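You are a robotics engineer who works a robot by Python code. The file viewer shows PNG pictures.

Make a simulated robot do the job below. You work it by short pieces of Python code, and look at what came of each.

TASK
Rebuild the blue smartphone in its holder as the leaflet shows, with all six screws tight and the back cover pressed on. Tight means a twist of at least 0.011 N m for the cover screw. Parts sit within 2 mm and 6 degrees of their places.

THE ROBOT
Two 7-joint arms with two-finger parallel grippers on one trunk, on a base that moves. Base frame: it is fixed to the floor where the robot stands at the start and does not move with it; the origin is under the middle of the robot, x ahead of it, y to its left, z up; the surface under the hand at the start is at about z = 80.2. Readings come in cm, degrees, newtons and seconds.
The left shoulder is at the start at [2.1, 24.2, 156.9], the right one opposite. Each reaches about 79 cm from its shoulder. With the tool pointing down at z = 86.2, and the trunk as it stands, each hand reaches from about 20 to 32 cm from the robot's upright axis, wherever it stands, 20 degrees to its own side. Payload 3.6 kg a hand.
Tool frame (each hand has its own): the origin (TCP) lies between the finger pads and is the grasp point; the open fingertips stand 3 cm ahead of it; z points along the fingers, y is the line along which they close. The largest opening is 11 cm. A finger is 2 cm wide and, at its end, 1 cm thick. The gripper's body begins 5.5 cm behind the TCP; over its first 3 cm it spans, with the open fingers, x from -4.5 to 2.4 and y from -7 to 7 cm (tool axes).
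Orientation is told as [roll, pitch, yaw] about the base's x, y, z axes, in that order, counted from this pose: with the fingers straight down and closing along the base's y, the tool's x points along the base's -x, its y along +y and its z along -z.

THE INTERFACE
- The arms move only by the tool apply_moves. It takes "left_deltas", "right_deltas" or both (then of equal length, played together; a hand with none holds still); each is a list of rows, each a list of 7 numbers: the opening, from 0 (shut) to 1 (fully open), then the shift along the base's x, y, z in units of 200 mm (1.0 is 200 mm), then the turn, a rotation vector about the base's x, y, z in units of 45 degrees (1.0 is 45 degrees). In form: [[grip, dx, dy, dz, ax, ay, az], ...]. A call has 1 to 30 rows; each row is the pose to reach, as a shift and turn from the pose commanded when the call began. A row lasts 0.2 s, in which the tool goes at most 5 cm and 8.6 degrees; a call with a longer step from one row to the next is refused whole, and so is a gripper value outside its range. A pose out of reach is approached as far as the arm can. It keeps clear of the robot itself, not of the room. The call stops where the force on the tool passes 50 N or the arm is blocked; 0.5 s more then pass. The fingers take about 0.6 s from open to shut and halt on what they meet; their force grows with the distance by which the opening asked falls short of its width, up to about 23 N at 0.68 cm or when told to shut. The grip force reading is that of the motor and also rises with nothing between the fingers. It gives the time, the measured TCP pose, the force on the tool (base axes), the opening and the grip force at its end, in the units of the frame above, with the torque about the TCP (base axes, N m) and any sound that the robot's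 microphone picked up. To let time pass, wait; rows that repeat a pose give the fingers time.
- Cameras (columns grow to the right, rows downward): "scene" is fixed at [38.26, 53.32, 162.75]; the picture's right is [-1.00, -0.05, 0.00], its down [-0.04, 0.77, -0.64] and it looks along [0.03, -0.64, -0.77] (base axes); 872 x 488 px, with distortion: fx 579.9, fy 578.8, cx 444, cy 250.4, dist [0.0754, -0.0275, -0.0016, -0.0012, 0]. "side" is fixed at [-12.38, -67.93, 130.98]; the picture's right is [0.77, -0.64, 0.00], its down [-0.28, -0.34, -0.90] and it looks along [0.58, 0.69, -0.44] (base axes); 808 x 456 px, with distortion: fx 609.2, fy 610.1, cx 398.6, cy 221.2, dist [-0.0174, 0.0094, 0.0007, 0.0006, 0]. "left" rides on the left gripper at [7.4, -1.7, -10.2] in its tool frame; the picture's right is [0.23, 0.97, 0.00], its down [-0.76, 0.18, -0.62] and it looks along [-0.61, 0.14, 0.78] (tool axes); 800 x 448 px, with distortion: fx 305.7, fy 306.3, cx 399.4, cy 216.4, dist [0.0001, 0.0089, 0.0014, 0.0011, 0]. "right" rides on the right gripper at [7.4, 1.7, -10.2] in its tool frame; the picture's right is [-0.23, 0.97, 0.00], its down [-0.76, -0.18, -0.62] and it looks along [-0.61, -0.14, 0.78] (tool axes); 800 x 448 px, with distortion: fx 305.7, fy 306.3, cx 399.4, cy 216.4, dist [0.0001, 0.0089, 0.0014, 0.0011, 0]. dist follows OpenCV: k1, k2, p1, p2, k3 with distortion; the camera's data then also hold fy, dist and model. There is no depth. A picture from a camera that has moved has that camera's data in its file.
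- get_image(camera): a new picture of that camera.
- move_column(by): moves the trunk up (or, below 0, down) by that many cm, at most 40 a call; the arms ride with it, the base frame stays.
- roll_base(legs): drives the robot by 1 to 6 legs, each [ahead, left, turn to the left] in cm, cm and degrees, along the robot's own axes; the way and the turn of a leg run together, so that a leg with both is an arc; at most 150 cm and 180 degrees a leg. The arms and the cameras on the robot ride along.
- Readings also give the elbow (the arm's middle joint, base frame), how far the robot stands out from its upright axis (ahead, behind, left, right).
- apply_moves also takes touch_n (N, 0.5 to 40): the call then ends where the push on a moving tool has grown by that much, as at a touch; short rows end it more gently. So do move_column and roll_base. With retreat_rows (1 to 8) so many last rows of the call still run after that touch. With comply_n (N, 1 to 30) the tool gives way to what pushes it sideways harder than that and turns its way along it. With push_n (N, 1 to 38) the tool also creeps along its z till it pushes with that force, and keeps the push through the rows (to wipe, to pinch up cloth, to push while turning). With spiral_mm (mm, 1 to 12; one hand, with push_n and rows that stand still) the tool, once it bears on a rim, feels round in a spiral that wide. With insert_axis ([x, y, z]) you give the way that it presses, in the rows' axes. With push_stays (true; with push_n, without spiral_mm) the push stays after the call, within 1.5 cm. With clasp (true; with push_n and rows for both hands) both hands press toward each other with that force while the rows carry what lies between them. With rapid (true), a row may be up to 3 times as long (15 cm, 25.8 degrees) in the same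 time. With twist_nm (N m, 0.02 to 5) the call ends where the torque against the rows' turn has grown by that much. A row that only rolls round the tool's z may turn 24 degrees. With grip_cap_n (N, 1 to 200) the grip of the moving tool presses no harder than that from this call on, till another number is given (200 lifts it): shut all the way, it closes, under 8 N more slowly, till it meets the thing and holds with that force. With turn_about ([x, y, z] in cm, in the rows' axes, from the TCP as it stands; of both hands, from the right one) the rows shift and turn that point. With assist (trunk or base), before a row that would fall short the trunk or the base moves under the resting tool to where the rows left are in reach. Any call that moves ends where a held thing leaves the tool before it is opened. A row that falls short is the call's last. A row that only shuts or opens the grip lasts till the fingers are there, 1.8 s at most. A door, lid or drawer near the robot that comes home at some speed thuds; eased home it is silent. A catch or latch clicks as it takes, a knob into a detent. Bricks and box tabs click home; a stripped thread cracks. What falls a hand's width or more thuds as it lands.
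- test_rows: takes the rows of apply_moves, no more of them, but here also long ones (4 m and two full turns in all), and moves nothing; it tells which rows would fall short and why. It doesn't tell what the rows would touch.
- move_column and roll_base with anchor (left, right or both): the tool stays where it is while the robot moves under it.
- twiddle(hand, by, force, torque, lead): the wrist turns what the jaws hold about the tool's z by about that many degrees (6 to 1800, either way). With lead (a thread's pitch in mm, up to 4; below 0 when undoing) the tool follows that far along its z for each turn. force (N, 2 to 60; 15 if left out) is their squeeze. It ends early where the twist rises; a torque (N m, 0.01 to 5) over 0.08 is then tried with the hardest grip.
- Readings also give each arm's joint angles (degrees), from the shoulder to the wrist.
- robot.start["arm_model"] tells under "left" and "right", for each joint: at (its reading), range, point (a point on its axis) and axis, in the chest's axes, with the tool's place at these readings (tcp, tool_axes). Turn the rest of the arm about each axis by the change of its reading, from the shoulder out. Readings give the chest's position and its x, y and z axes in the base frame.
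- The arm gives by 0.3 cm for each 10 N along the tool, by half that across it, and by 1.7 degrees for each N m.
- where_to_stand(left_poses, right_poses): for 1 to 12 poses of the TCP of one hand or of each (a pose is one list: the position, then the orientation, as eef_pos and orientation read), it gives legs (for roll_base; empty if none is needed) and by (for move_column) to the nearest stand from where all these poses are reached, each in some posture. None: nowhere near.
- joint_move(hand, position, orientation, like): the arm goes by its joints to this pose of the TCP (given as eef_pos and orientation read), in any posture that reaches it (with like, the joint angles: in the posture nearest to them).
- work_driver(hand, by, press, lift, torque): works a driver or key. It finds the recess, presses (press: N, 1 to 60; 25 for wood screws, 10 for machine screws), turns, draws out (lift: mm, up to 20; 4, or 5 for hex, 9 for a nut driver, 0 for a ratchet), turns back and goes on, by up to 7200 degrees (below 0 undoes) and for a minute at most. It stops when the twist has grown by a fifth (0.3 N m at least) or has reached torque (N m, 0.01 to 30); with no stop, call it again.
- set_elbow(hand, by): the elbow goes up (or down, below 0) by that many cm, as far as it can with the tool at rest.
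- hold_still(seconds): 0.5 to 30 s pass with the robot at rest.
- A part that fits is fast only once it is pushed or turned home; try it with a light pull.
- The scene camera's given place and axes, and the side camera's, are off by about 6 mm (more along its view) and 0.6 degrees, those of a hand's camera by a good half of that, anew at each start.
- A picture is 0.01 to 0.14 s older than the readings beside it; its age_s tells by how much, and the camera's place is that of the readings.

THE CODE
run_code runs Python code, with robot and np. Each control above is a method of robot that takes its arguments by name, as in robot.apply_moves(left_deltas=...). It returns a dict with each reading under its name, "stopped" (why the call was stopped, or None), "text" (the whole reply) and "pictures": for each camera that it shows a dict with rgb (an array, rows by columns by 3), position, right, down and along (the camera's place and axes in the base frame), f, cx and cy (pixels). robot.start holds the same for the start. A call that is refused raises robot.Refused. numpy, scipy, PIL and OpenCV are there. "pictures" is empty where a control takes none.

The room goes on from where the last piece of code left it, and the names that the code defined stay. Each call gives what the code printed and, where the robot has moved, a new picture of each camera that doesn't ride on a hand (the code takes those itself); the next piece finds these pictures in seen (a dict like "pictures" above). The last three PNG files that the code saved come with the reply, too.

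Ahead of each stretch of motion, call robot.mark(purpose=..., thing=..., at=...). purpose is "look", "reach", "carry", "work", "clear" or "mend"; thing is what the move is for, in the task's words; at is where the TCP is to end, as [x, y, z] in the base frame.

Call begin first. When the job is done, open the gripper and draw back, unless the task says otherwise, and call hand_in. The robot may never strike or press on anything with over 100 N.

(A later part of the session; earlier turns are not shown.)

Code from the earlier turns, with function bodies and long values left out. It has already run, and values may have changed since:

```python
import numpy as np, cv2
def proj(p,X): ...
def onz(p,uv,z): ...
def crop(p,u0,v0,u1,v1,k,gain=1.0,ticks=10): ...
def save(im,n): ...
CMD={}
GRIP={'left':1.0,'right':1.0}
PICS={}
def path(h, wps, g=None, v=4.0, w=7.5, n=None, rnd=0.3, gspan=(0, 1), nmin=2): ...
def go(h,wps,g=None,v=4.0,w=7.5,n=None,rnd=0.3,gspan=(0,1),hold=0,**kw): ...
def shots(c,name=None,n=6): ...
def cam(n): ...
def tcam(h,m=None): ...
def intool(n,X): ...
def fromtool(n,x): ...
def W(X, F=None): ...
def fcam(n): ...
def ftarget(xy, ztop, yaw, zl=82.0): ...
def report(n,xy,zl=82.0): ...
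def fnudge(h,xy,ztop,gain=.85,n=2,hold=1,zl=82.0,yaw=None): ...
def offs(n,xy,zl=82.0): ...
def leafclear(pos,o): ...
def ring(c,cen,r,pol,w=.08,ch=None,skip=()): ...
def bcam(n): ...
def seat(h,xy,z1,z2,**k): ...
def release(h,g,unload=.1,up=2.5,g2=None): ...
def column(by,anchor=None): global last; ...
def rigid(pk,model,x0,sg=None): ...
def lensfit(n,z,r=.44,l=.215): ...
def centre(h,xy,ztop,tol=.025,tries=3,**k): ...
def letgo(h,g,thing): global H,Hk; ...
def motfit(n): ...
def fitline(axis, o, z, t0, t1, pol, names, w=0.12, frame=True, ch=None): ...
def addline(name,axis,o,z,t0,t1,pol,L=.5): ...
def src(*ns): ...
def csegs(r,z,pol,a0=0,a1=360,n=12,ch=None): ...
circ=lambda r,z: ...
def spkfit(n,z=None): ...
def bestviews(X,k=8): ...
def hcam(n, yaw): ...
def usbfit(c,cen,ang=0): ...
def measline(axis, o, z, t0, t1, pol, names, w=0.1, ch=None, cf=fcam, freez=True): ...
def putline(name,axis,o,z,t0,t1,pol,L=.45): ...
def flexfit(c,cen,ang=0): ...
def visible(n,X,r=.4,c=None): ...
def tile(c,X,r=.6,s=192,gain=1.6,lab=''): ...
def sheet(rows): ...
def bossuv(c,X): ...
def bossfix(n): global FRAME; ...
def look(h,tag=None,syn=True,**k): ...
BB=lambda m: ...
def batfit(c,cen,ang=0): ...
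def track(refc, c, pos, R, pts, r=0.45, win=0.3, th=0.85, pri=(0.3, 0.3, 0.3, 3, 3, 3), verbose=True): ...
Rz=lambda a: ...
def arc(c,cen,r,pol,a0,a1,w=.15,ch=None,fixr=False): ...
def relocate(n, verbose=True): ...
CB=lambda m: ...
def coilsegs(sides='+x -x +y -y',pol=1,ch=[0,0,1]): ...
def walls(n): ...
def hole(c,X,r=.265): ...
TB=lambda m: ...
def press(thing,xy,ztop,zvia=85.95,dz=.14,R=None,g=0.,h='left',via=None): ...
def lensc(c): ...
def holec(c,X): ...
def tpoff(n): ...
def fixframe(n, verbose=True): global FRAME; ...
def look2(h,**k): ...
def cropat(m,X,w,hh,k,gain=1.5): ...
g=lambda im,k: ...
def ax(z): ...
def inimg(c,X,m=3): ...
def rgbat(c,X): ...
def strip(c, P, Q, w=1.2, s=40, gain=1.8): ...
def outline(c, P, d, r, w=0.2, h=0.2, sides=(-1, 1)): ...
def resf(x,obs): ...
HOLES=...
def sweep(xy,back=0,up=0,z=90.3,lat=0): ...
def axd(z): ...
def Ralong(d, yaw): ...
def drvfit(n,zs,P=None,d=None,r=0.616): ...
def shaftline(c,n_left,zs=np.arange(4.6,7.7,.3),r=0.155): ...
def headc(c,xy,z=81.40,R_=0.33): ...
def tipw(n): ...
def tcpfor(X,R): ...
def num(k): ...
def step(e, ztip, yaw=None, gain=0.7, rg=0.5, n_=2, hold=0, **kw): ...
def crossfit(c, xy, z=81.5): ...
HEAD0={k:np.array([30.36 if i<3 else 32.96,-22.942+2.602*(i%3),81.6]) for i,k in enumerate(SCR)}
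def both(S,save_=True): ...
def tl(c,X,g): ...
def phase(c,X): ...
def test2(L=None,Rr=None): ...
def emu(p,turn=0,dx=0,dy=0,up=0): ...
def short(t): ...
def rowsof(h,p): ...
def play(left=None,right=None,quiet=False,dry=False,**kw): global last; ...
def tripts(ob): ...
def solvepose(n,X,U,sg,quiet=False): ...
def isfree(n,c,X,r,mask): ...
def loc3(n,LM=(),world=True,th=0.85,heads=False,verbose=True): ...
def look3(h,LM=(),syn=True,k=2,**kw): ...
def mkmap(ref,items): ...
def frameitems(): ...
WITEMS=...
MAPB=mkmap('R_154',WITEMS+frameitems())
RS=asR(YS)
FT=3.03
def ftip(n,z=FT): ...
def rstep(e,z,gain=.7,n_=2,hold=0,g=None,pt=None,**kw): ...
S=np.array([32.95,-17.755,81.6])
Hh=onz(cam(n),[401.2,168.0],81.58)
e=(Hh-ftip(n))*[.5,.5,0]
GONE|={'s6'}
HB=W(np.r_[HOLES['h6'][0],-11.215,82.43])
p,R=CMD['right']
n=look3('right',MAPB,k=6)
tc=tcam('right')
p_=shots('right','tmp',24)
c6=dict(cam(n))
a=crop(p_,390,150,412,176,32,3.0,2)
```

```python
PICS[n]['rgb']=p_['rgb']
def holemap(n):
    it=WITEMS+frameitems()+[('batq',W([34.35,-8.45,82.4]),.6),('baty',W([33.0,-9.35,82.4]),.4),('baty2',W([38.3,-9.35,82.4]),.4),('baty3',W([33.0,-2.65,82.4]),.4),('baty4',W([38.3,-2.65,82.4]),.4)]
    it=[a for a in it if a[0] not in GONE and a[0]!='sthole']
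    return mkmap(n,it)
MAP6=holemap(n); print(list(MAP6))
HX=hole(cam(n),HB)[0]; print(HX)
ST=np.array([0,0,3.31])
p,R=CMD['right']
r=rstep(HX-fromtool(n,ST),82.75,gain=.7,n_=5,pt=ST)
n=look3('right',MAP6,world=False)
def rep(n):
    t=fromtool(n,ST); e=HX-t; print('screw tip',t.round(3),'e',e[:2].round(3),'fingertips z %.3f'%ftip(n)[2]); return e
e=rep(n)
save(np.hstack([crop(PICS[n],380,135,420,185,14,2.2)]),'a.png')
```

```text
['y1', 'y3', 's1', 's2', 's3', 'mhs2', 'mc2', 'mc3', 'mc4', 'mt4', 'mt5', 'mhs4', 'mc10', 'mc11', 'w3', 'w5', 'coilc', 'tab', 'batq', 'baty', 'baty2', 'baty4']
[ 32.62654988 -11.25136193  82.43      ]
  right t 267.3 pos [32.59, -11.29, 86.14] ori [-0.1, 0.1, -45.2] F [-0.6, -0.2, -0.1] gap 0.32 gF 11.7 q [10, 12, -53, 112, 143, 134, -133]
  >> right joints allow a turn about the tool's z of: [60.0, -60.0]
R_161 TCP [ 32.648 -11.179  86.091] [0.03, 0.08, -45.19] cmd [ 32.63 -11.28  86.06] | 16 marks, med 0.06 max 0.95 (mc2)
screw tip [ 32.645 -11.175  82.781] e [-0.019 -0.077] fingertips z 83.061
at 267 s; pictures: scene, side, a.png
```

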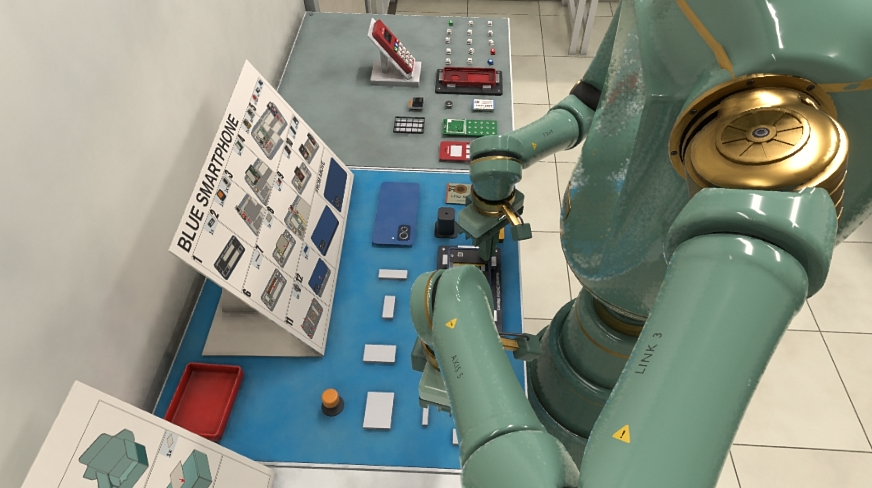

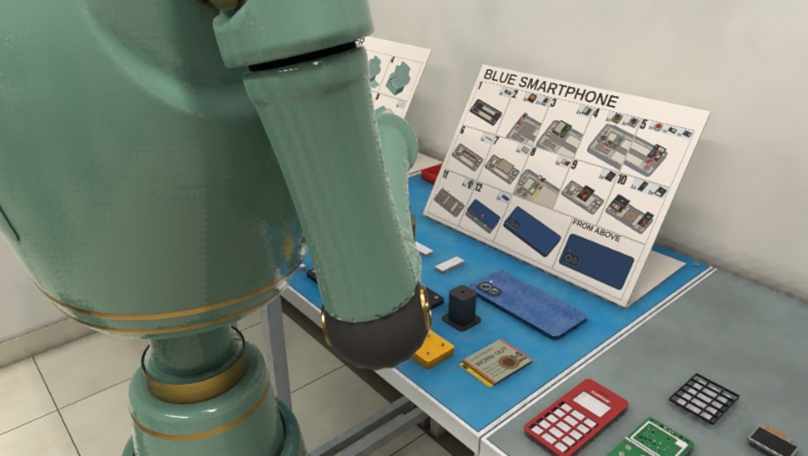

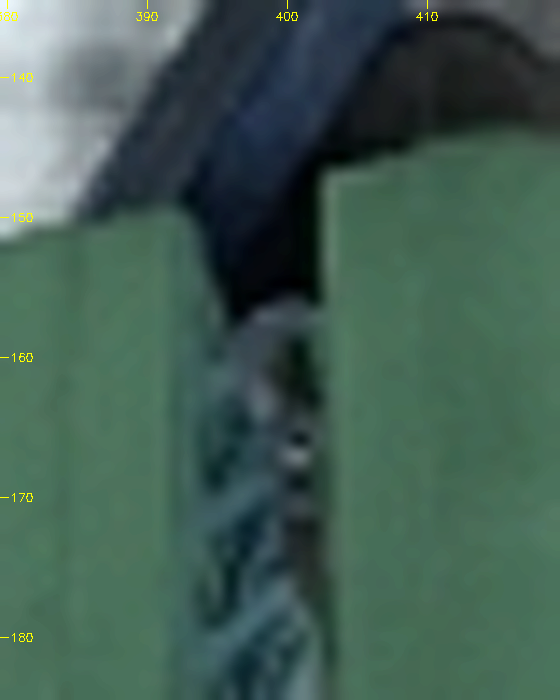

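```python
r=rstep(e,82.53,gain=.6,n_=2,pt=ST)
n=look3('right',MAP6,world=False); e=rep(n)
def gapview(n,g=3.0):
    a=crop(PICS[n],388,148,412,178,24,g,2); b=a.copy(); c=cam(n)
    for rr,col in((.265,(255,0,0)),(.115,(0,255,0))):
        for u,v in proj(c,HX+np.array([[rr*np.cos(t),rr*np.sin(t),0] for t in np.linspace(0,2*np.pi,24,endpoint=False)])): cv2.circle(b,(int((u-388+.5)*24),int((v-148+.5)*24)),2,col,-1)
    save(np.hstack([a,b]),'a.png')
gapview(n)
```

```text
right t 267.9 pos [32.64, -11.27, 85.95] ori [0.0, 0.0, -45.2] F [-0.1, -0.5, 0.4] gap 0.32 gF 12.1 q [10, 12, -53, 111, 143, 133, -133]
  >> right joints allow a turn about the tool's z of: [60.0, -60.0]
R_162 TCP [ 32.623 -11.231  85.892] [0.07, 0.01, -45.17] cmd [ 32.64 -11.23  85.84] | 14 marks, med 0.06 max 0.91 (mc3)
screw tip [ 32.625 -11.228  82.582] e [ 0.002 -0.023] fingertips z 82.862
at 268 s; pictures: scene, side, a.png
```

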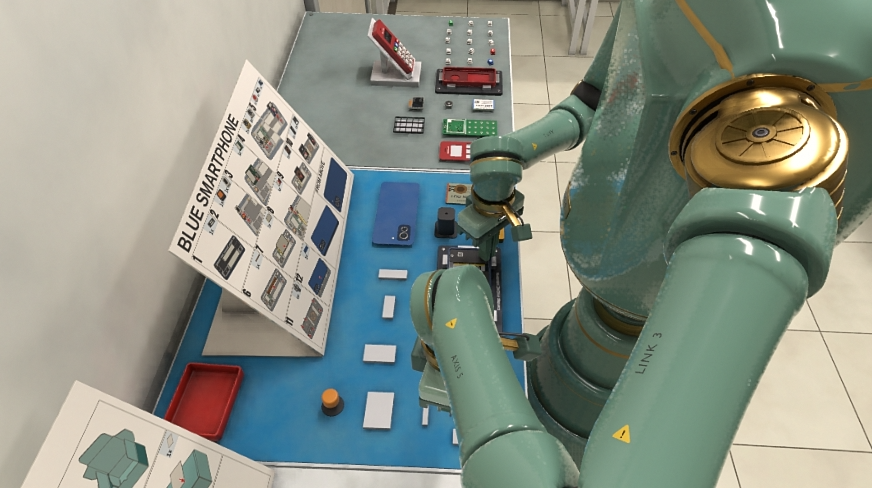

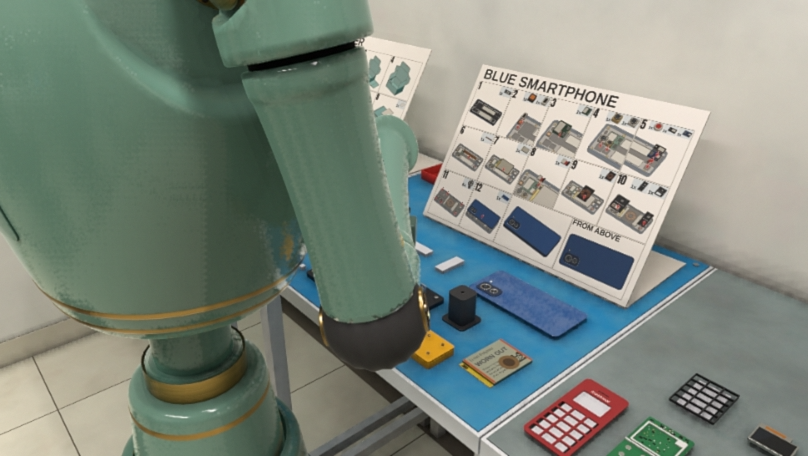

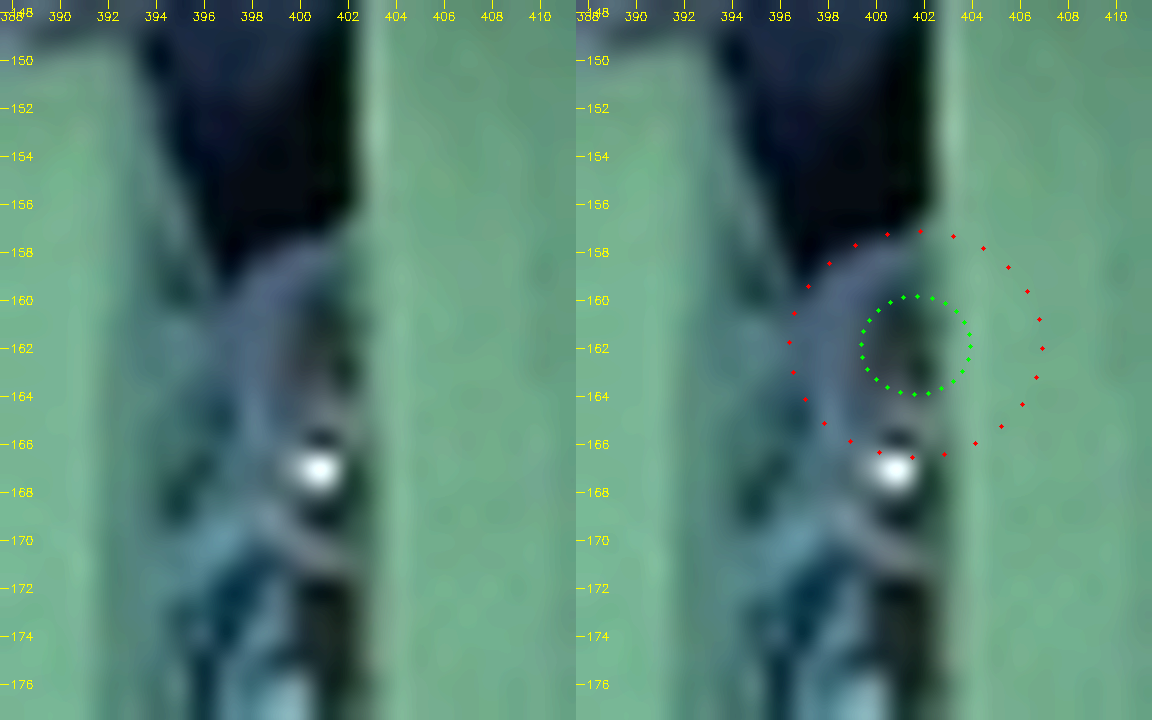

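```python
robot.mark(purpose='work',thing='set the first screw into its hole',at=(HX+[0,0,3.2]).round(2).tolist())
r=rstep(e,82.26,gain=.6,n_=3,pt=ST,hold=3)
n=look3('right',MAP6,world=False); e=rep(n); gapview(n)
print(r['text'])
```

```text
right t 269.2 pos [32.68, -11.35, 85.73] ori [0.3, -0.1, -45.2] F [0.4, -0.2, 4.9] gap 0.31 gF 11.6 q [9, 12, -53, 111, 143, 133, -133]
  >> left_mean force: [-0.12, -0.15, -0.49]
  >> right_mean force: [-0.21, 0.12, 5.38]
  >> right joints allow a turn about the tool's z of: [60.0, -60.0]
R_163 TCP [ 32.62  -11.256  85.73 ] [0.21, -0.05, -45.16] cmd [ 32.62 -11.25  85.57] | 14 marks, med 0.12 max 0.77 (mc3)
screw tip [ 32.63 -11.25  82.42] e [-0.004 -0.002] fingertips z 82.700
time_s: 269.2
left_eef_pos: [37.94, 20.88, 95.25]
left_orientation: [-0.2, 0.1, -12.9]
left_force: [0.8, 0.0, 0.2]
left_mean force: [-0.12, -0.15, -0.49]
left_ft_torque: [0.0, -0.01, 0.01]
left_finger_gap: 1.26
left_grip_force: 23.4
left_joint angles: [70.4, 69.2, -103.1, 133.3, 83.6, -84.8, 87.0]
left_elbow: [28.75, 46.43, 124.62]
right_eef_pos: [32.68, -11.35, 85.73]
right_orientation: [0.3, -0.1, -45.2]
right_force: [0.4, -0.2, 4.9]
right_mean force: [-0.21, 0.12, 5.38]
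right_ft_torque: [0.0, 0.05, 0.04]
right_finger_gap: 0.31
right_grip_force: 11.6
right_joint angles: [9.2, 11.5, -52.8, 111.2, 143.1, 132.7, -132.7]
right_elbow: [14.24, -33.37, 100.02]
right joints allow a turn about the tool's z of: [60.0, -60.0]
trunk travel left (down, up): [-42.2, 34.1]
robot x, y, heading: [7.6, -4.5, -4.9]
stands out: [33.4, 30.7, 58.9, 34.9]
chest position: [9.66, -4.54, 130.79]
chest axes: [[0.9942, -0.0889, -0.0609], [0.0891, 0.996, -0.0002], [0.0607, -0.0052, 0.9981]]
at 269 s; pictures: scene, side, a.png
```

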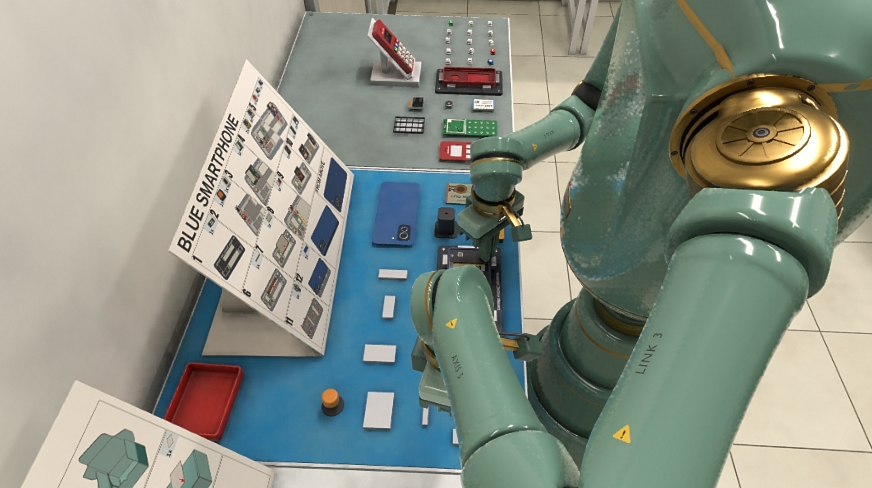

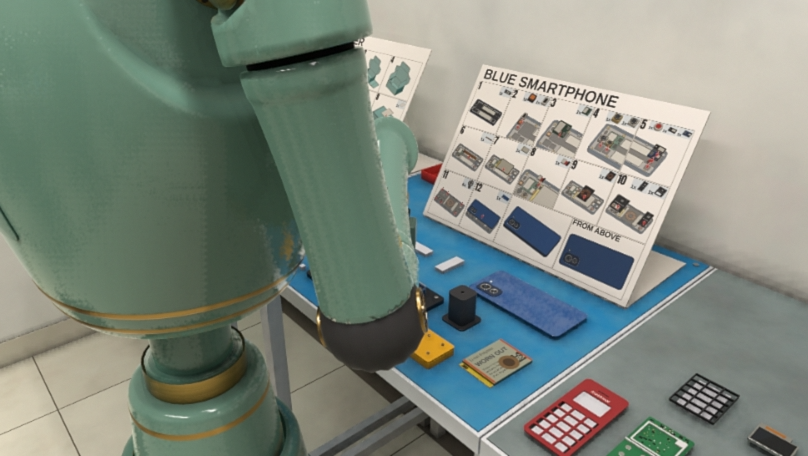

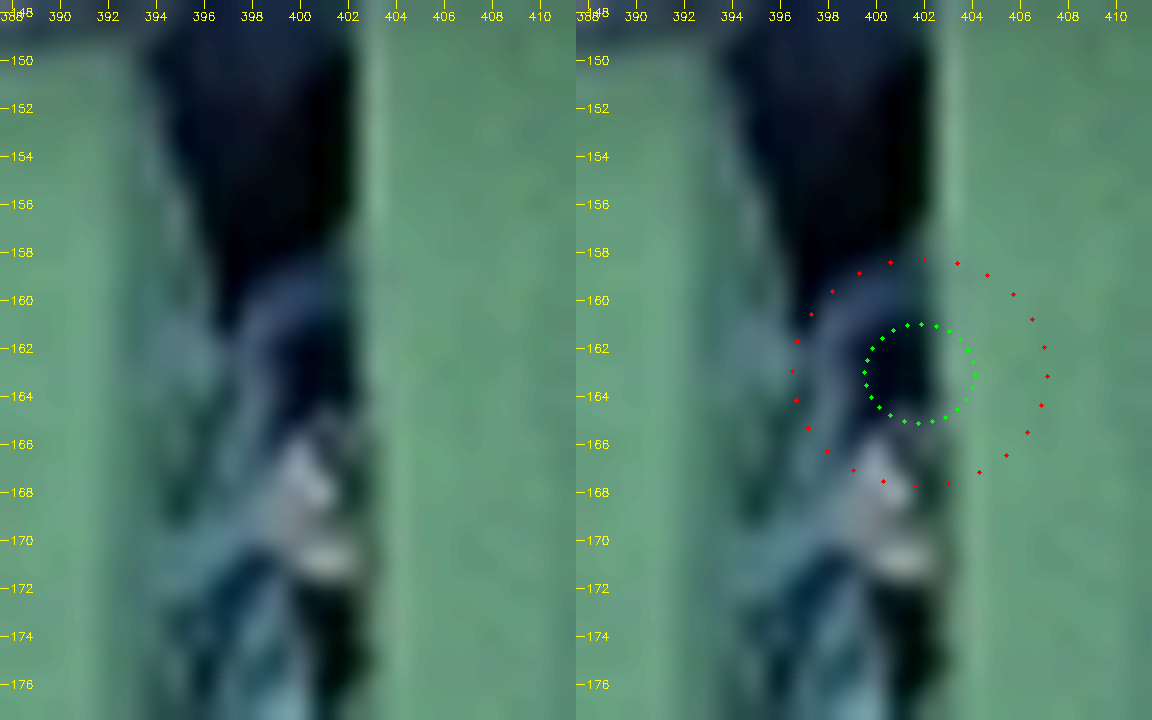

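```python
r_=robot.get_image(camera='right'); print(r_.keys()); print(r_['text'][:600])
p7=shots('right','tmp',16)
tcr=tcam('right')
def ov(p_,g=3.0):
    a=crop(p_,394,154,410,176,32,g,2)
    return a
save(np.hstack([ov(PICS['R_160']),ov(PICS['R_162']),ov(p7)]),'a.png')
save(np.hstack([crop(p7,340,100,470,200,8,2.2,10)]),'b.png')
```

```text
dict_keys(['stopped', 'text', 'taken', 'pictures'])
taken
at 269 s; pictures: a.png, b.png
```

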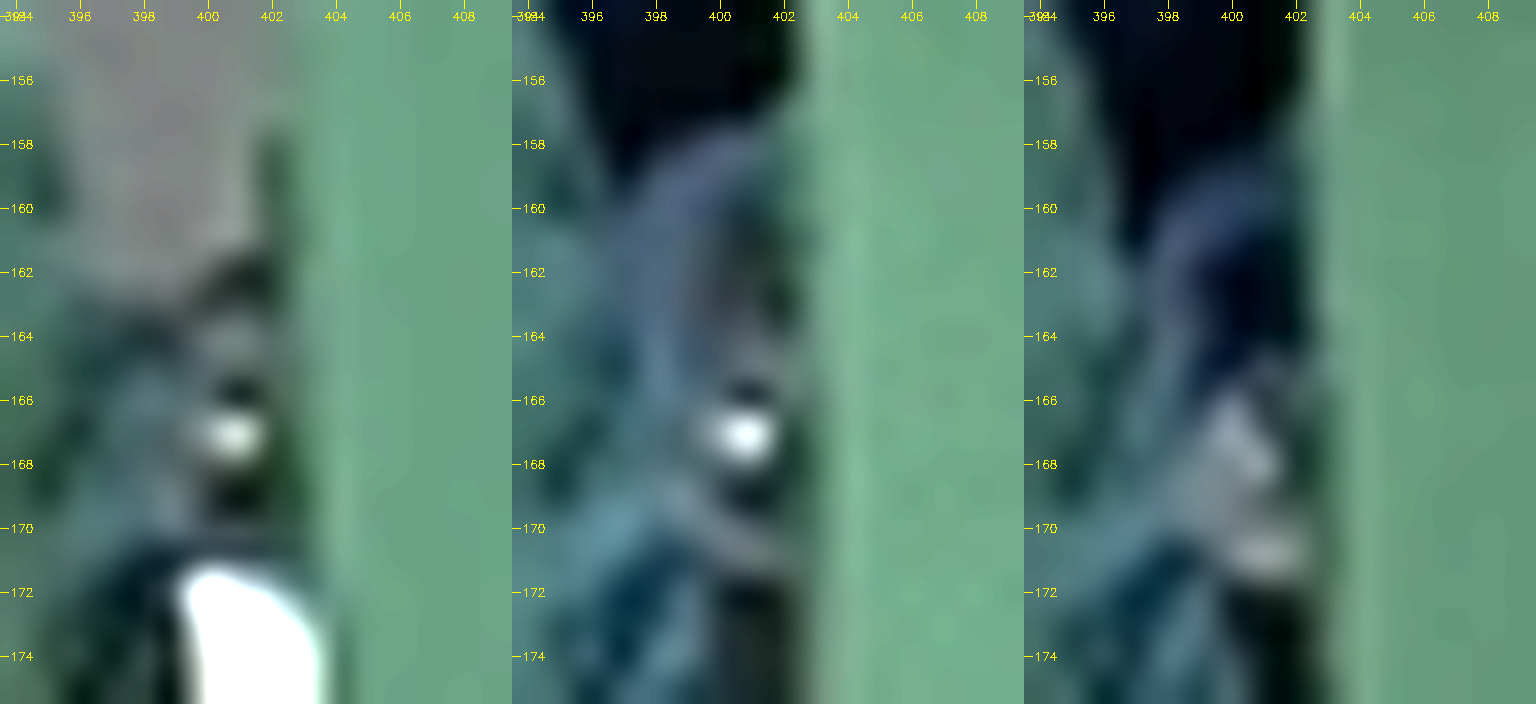

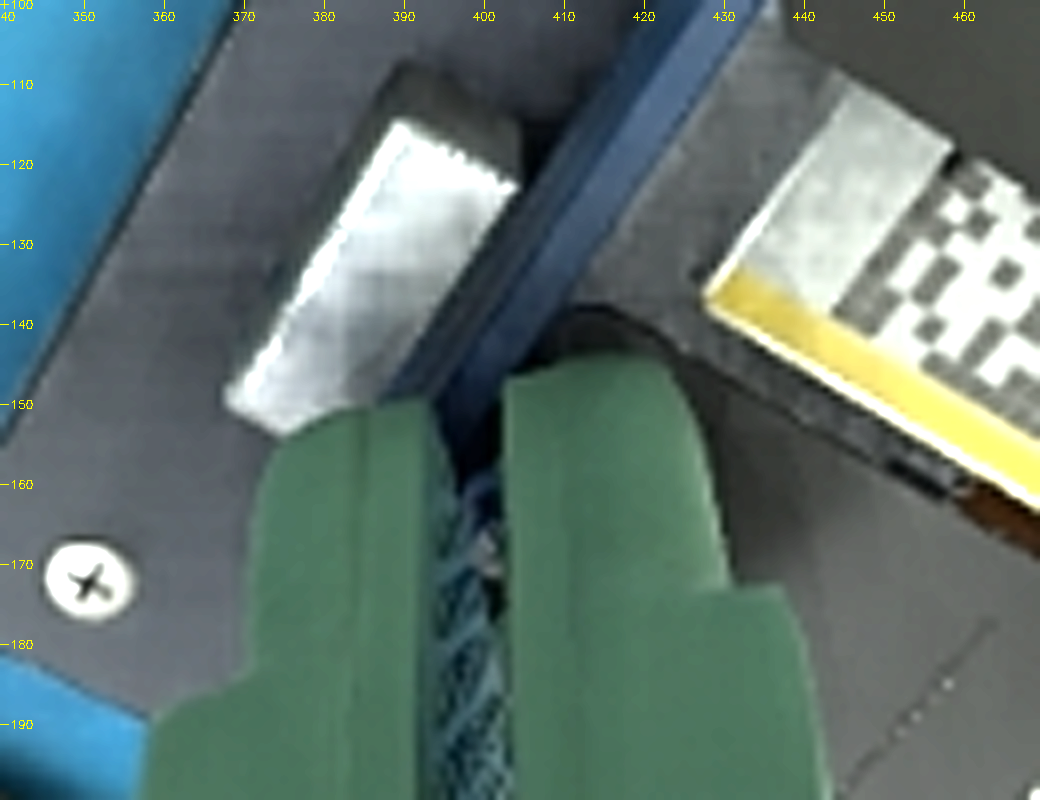

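```python
robot.mark(purpose='work',thing='start the first screw by hand',at=(HX+[0,0,3.3]).round(2).tolist())
def twist(angs,dz=0.0,hold=2,h='right',**kw):
    p,R=CMD[h]; rows=[(p+[0,0,dz*a/angs[-1]],Rz(-a)@R,GRIP[h]) for a in angs]; rows+=[rows[-1]]*hold
    return play(**{h:rows},**kw)
r=twist([6,18,36,54,72,84,90])
print(r['text'].split('right_eef_pos')[1])
n=look3('right',MAP6,world=True); e=rep(n); gapview(n)
```

```text
right t 271.1 pos [32.79, -11.37, 85.58] ori [0.0, -0.1, -135.4] F [-0.7, -2.2, 7.8] gap 0.32 gF 12.8 q [-4, -2, -37, 111, 124, 135, -65]
  >> left_mean force: [-0.09, 0.37, -0.54]
  >> right_mean force: [-1.02, -0.53, 8.14]
  >> right joints allow a turn about the tool's z of: [0.0, -150.0]
: [32.79, -11.37, 85.58]
right_orientation: [0.0, -0.1, -135.4]
right_force: [-0.7, -2.2, 7.8]
right_mean force: [-1.02, -0.53, 8.14]
right_ft_torque: [-0.07, 0.04, 0.02]
right_finger_gap: 0.32
right_grip_force: 12.8
right_joint angles: [-4.0, -1.9, -37.2, 110.9, 123.7, 134.6, -64.8]
right_elbow: [8.39, -25.99, 99.12]
right joints allow a turn about the tool's z of: [0.0, -150.0]
trunk travel left (down, up): [-42.2, 34.1]
robot x, y, heading: [7.6, -4.5, -4.9]
stands out: [34.2, 30.7, 58.9, 30.4]
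chest position: [9.64, -4.55, 130.8]
chest axes: [[0.9942, -0.0889, -0.0608], [0.0891, 0.996, -0.0002], [0.0605, -0.0052, 0.9982]]
R_164 TCP [ 32.641 -11.264  85.666] [-0.12, -0.04, -135.3] cmd [ 32.62 -11.26  85.73] | 12 marks, med 0.38 max 0.88 (hs2)
screw tip [ 32.635 -11.261  82.356] e [-0.008  0.009] fingertips z 82.636
at 271 s; pictures: scene, side, a.png
```

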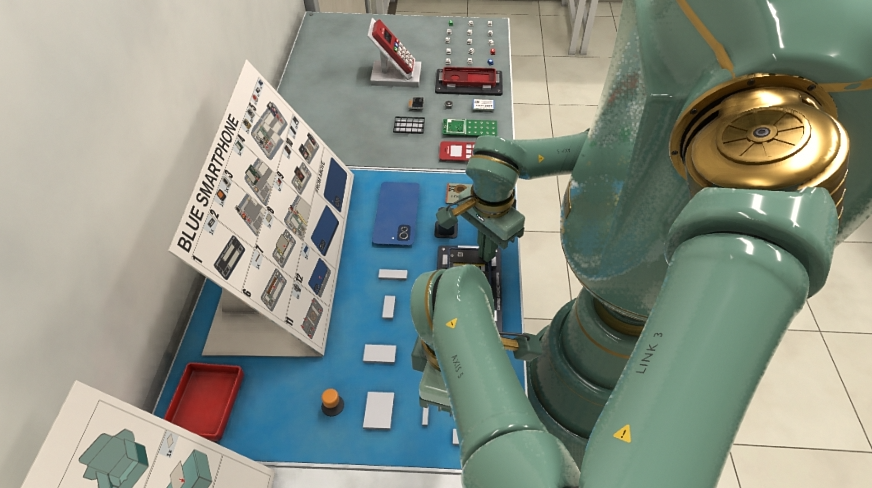

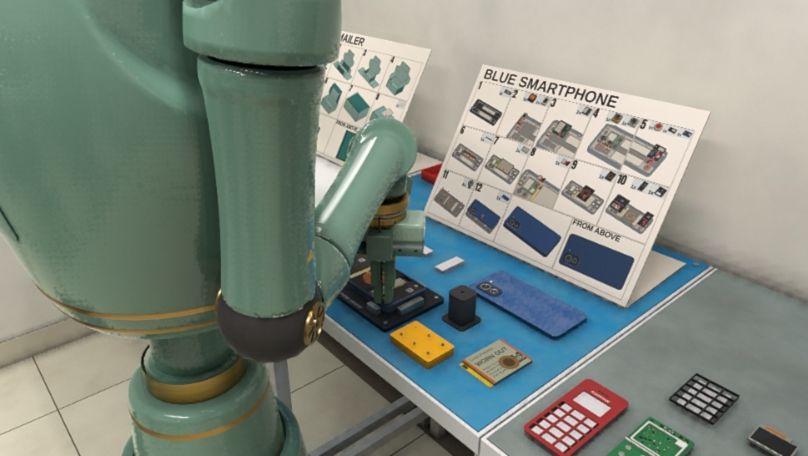

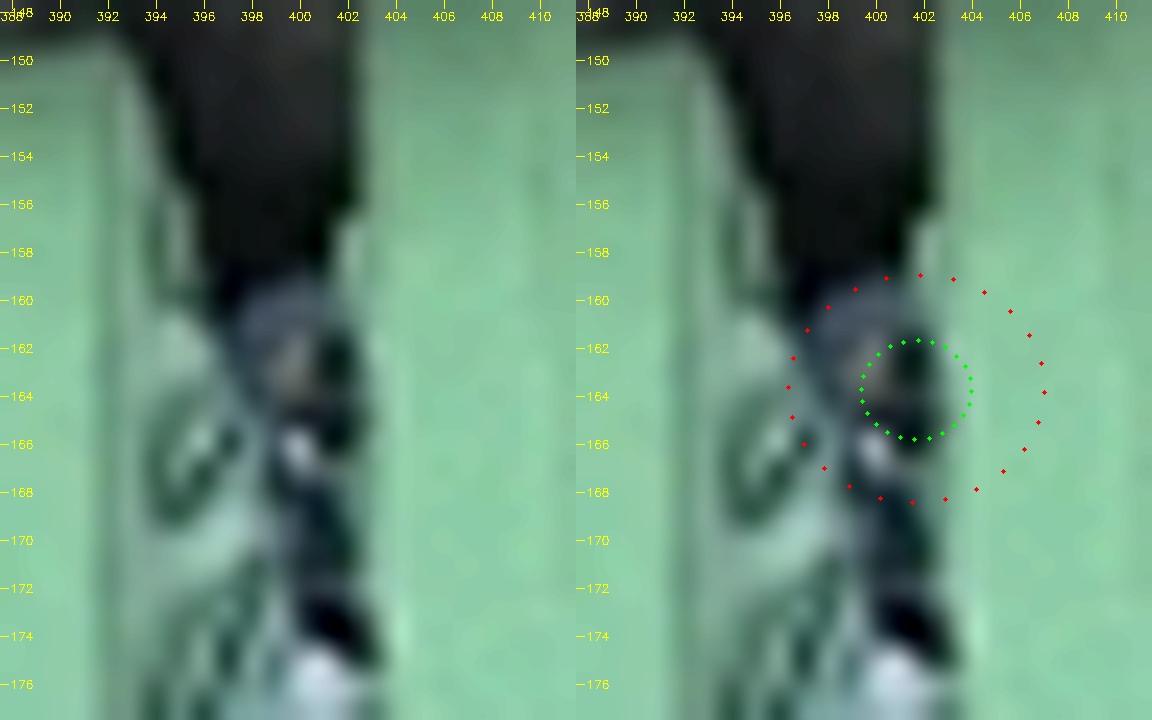

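```python
p,R=CMD['right']
r=play(right=[(p+[0,0,.12],R,0.012),(p+[0,0,.22],R,0.012),(p+[0,0,.22],R,0.07),(p+[0,0,.28],R,0.07),(p+[0,0,.28],R,0.07),(p+[0,0,.28],R,0.07)])
n=look3('right',MAP6,world=True,k=10); e=rep(n); gapview(n)
```

```text
right t 272.4 pos [32.59, -11.33, 85.77] ori [-0.2, -0.1, -135.0] F [0.1, 0.3, 0.2] gap 0.94 gF 0.0 q [-4, -2, -37, 111, 124, 135, -65]
  >> left_mean force: [-0.12, -0.09, -0.71]
  >> right_mean force: [0.05, 0.1, 0.33]
  >> right joints allow a turn about the tool's z of: [0.0, -150.0]
R_165 TCP [ 32.57  -11.244  85.763] [-0.18, -0.14, -134.96] cmd [ 32.64 -11.26  85.95] | 10 marks, med 0.28 max 0.99 (hs2)
screw tip [ 32.557 -11.242  82.453] e [ 0.07  -0.009] fingertips z 82.733
at 272 s; pictures: scene, side, a.png
```

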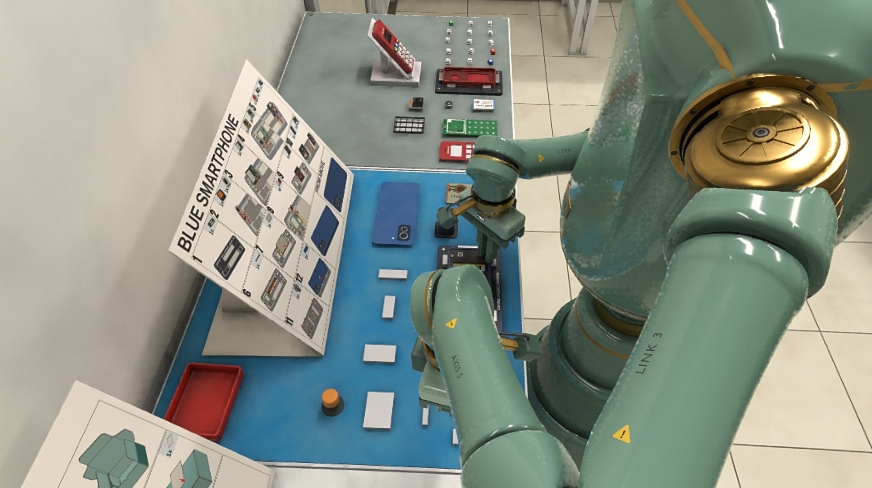

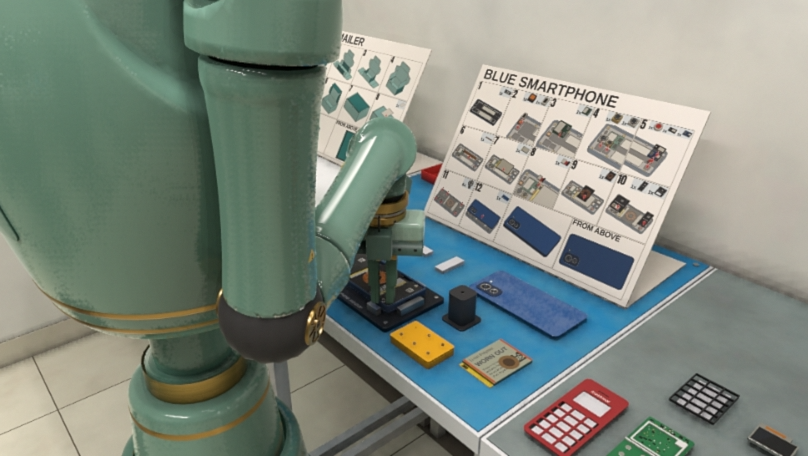

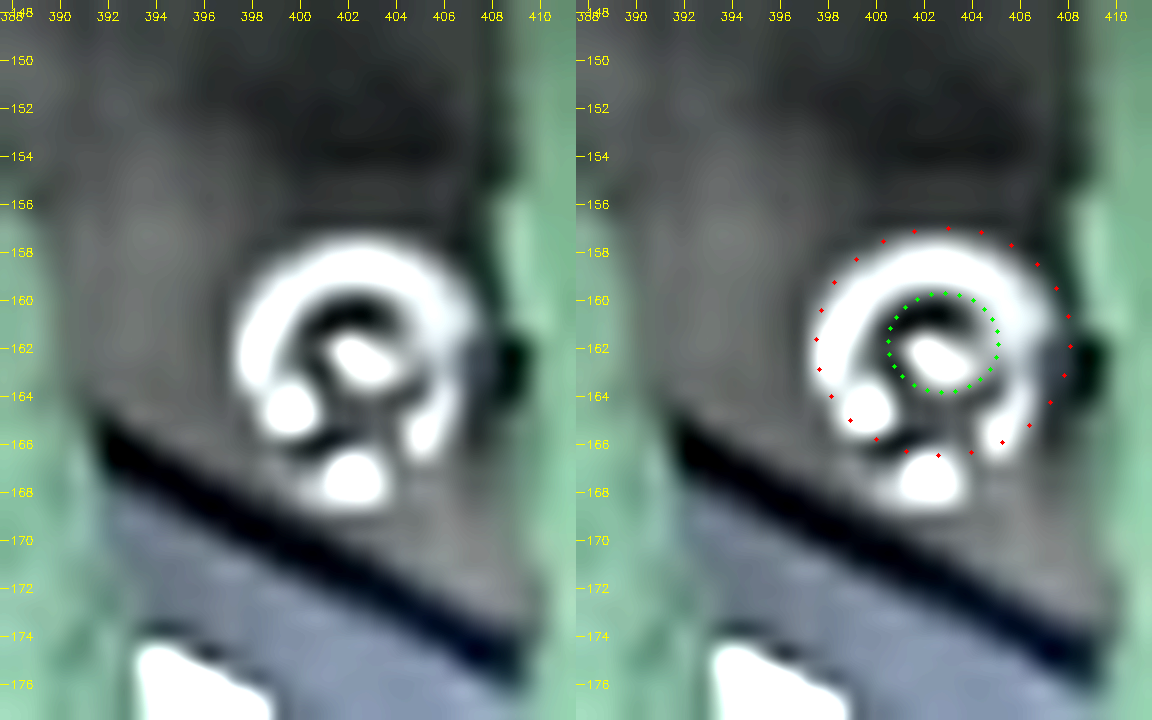

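```python
N165=n
robot.mark(purpose='clear',thing='first screw',at=(HX+[0,-1,6]).round(2).tolist())
p,R=CMD['right']
pth=path('right',[(p+[0,0,1.0],R),(HX+[0.3,-0.8,6.0],RS)],g=0.09,v=2,w=14)
print(len(pth),play(right=pth,dry=True))
r=play(right=pth,rapid=True)
n=look3('right',MAP6,world=False,k=10)
save(np.hstack([cropat(n,HX,12,12,28,1.3),cropat(N165,HX,12,12,28,1.3)]),'a.png')
```

```text
10 every row is in reach
  right t 274.9 pos [32.8, -12.24, 88.33] ori [0.4, -0.2, -45.0] F [-0.2, -0.6, -0.2] gap 0.94 gF 0.2 q [17, 17, -59, 116, 149, 137, -127]
  >> right joints allow a turn about the tool's z of: [100.0, -60.0]
R_166 TCP [ 32.904 -12.134  88.38 ] [0.47, -0.11, -44.99] cmd [ 32.93 -12.05  88.43] | 19 marks, med 0.13 max 0.51 (baty)
at 275 s; pictures: scene, side, a.png
```

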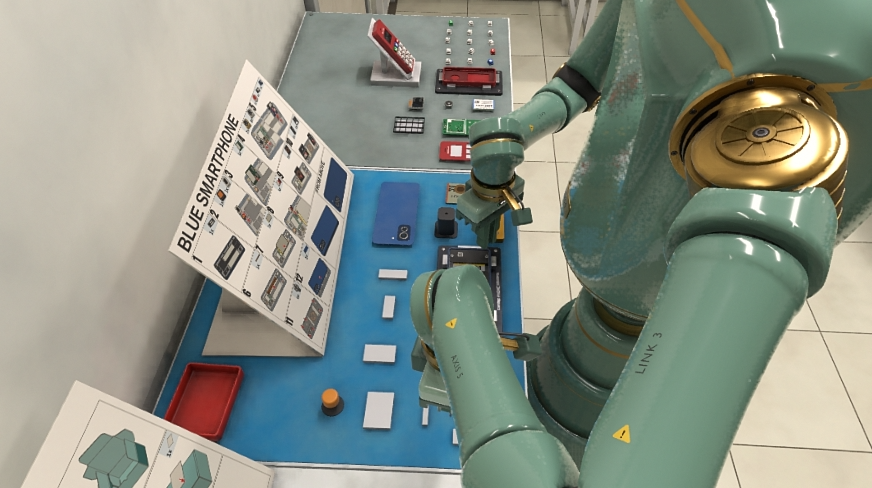

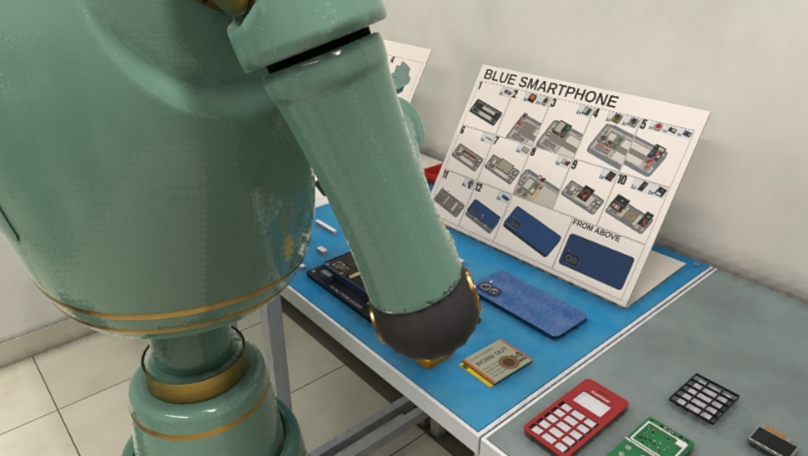

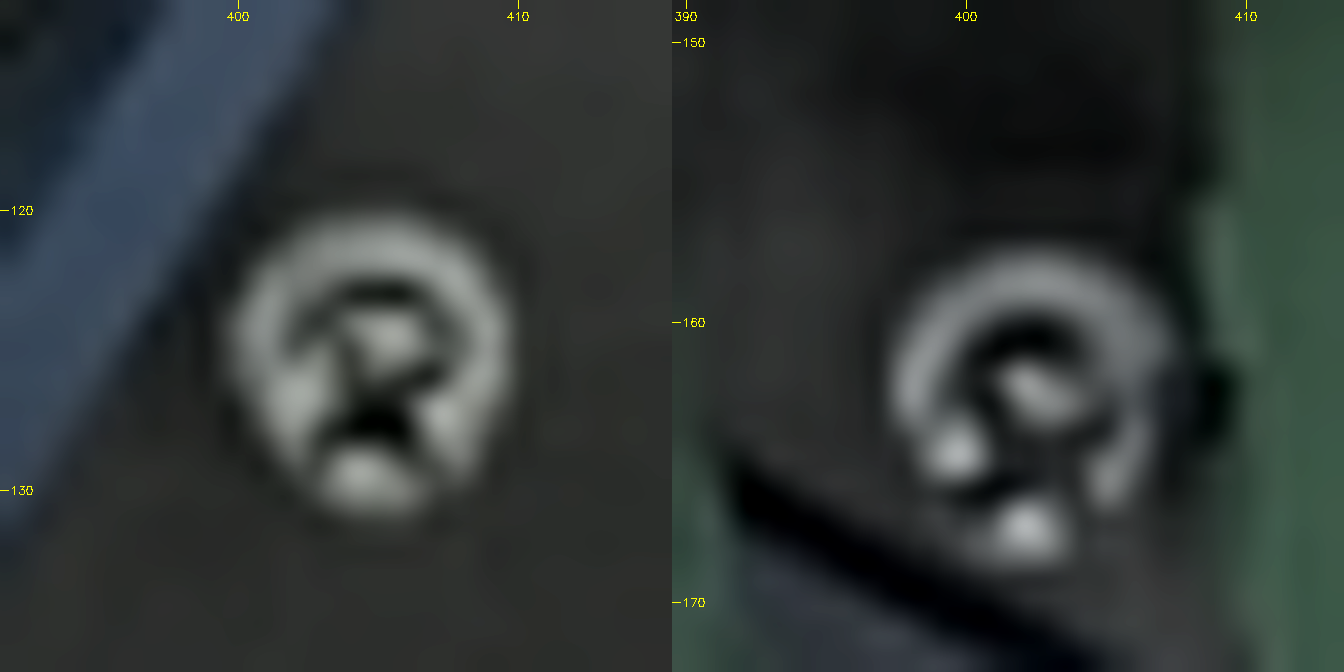

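```python
GONE|={'w6'}
def pickdown(k,via=None):
    S=HEAD0[k].copy(); S[0]-=0.005
    robot.mark(purpose='reach',thing='screw',at=(S+[0,0,2.83]).round(2).tolist())
    p,R=CMD['right']
    wp=([(np.array(v),RS) for v in via] if via else [])+[(S+[0,0,FT+1.6],RS),(S+[0,0,FT+0.28],RS)]
    r=go('right',wp,g=0.09,v=2.6,rnd=.35)
    n=look3('right',MAPB); P,q=crossfit(cam(n),S[:2],81.6); print('  head',P.round(3),q)
    if q>.6 and np.linalg.norm(P-S)<.06: S=P
    GONE.add(k)
    e=S-ftip(n); print('  e',e.round(3))
    r=rstep(e,81.42,gain=.65,n_=2)
    n=look3('right',MAPB); e=S-ftip(n); print('  tips',ftip(n).round(3),'screw in tool',intool(n,S).round(3))
    for it in range(2):
        t=intool(n,S)
        if abs(t[0])<.055 and abs(t[1])<.08 and 2.80<t[2]<2.885: break
        zt=ftip(n)[2]; r=rstep(e,zt+(81.41-zt)*.7,gain=.55,n_=2)
        n=look3('right',MAPB); e=S-ftip(n); print('  tips',ftip(n).round(3),'screw in tool',intool(n,S).round(3))
    save(cropat(n,S,25,25,14,1.8),'a.png')
    return n,S
n,S=pickdown('s5')
```

```text
right t 276.7 pos [32.99, -20.39, 84.92] ori [-0.2, 0.2, -45.4] F [0.1, -0.3, -0.1] gap 0.94 gF 0.0 q [3, 22, -41, 117, 152, 127, -138]
  >> right joints allow a turn about the tool's z of: [90.0, -50.0]
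R_167 TCP [ 32.938 -20.323  84.918] [-0.18, 0.24, -45.41] cmd [ 32.96 -20.34  84.91] | 14 marks, med 0.14 max 0.76 (c8)
  head [ 32.955 -20.32   81.6  ] 0.6961944
  e [ 0.033  0.    -0.288]
  right t 277.4 pos [33.02, -20.37, 84.43] ori [-0.2, 0.2, -45.4] F [-0.2, -0.1, -0.3] gap 0.94 gF 0.1 q [3, 22, -40, 116, 152, 126, -138]
  >> right joints allow a turn about the tool's z of: [90.0, -50.0]
R_168 TCP [ 32.98  -20.327  84.498] [-0.19, 0.23, -45.42] cmd [ 32.96 -20.32  84.45] | 14 marks, med 0.14 max 0.78 (c8)
  tips [ 32.965 -20.325  81.468] screw in tool [ 0.011 -0.004  2.898]
  right t 278.0 pos [33.03, -20.36, 84.39] ori [-0.2, 0.2, -45.4] F [0.6, 0.6, -0.8] gap 0.94 gF 0.1 q [3, 21, -40, 116, 152, 126, -138]
  >> right joints allow a turn about the tool's z of: [90.0, -50.0]
R_169 TCP [ 32.995 -20.317  84.463] [-0.19, 0.23, -45.42] cmd [ 32.97 -20.32  84.46] | 14 marks, med 0.10 max 0.76 (c7)
  tips [ 32.979 -20.315  81.433] screw in tool [ 0.014 -0.021  2.863]
at 278 s; pictures: scene, side, a.png
```

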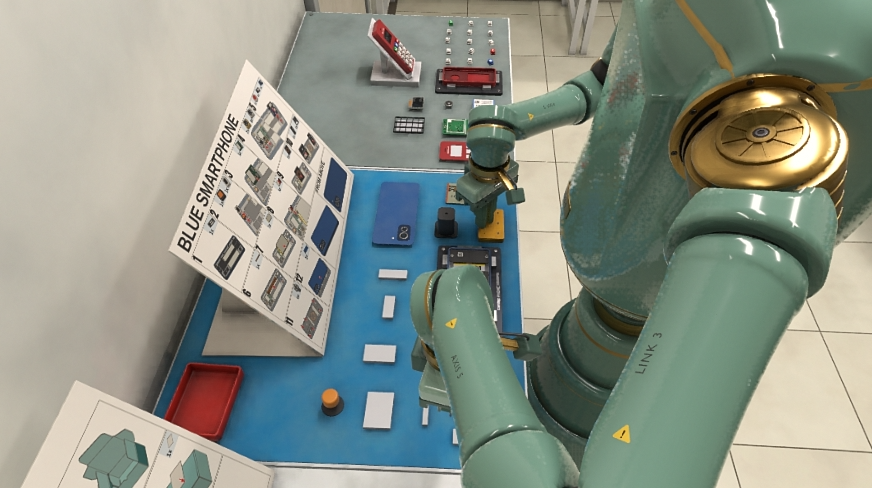

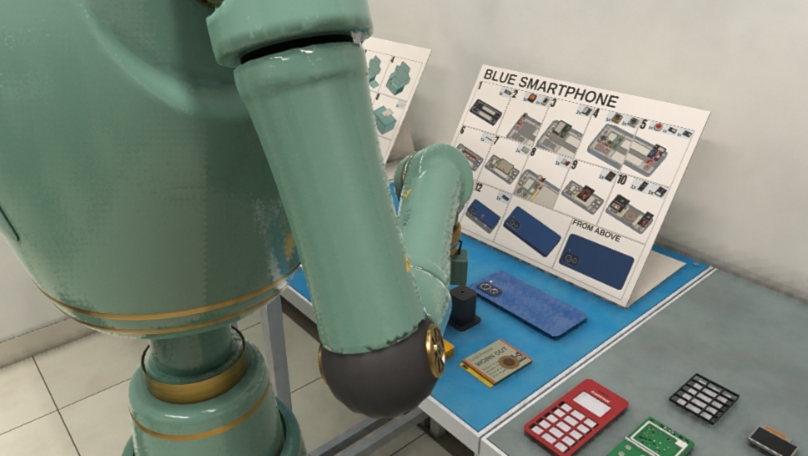

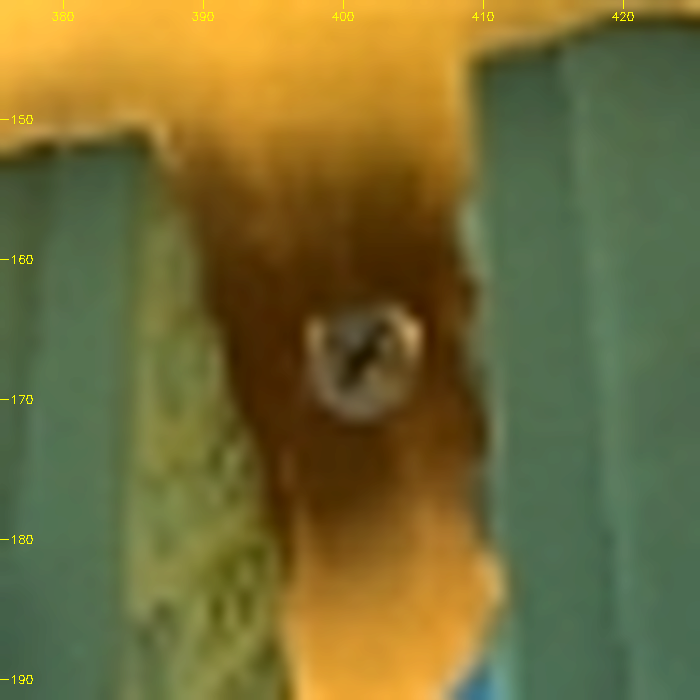

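```python
def pinch(S,dz=0.0):
    p,R=CMD['right']; e=(S-(p+R[:,2]*FT))*[.5,.5,0]+[0,0,dz]
    r=play(right=[(p+e,R,0.05)]+[(p+e,R,0.012)]*4)
    n=look3('right',MAPB); t=intool(n,S)
    print('  tips',ftip(n).round(3),'screw in tool',t.round(3))
    save(np.hstack([cropat(n,S,25,25,14,1.8)]),'a.png')
    return n,t
n,t=pinch(S,-0.02)
```

```text
right t 279.5 pos [33.1, -20.42, 84.55] ori [-0.3, 0.3, -45.5] F [0.3, -0.9, 3.0] gap 0.3 gF 12.0 q [3, 21, -40, 116, 152, 126, -138]
  >> left_mean force: [-0.2, 0.19, -0.09]
  >> right_mean force: [-0.17, -0.31, 3.17]
  >> right joints allow a turn about the tool's z of: [90.0, -50.0]
R_170 TCP [ 33.049 -20.294  84.491] [-0.28, 0.33, -45.44] cmd [ 32.98 -20.32  84.44] | 14 marks, med 0.14 max 0.88 (c8)
  tips [ 33.026 -20.292  81.461] screw in tool [ 0.03  -0.071  2.891]
at 280 s; pictures: scene, side, a.png
```

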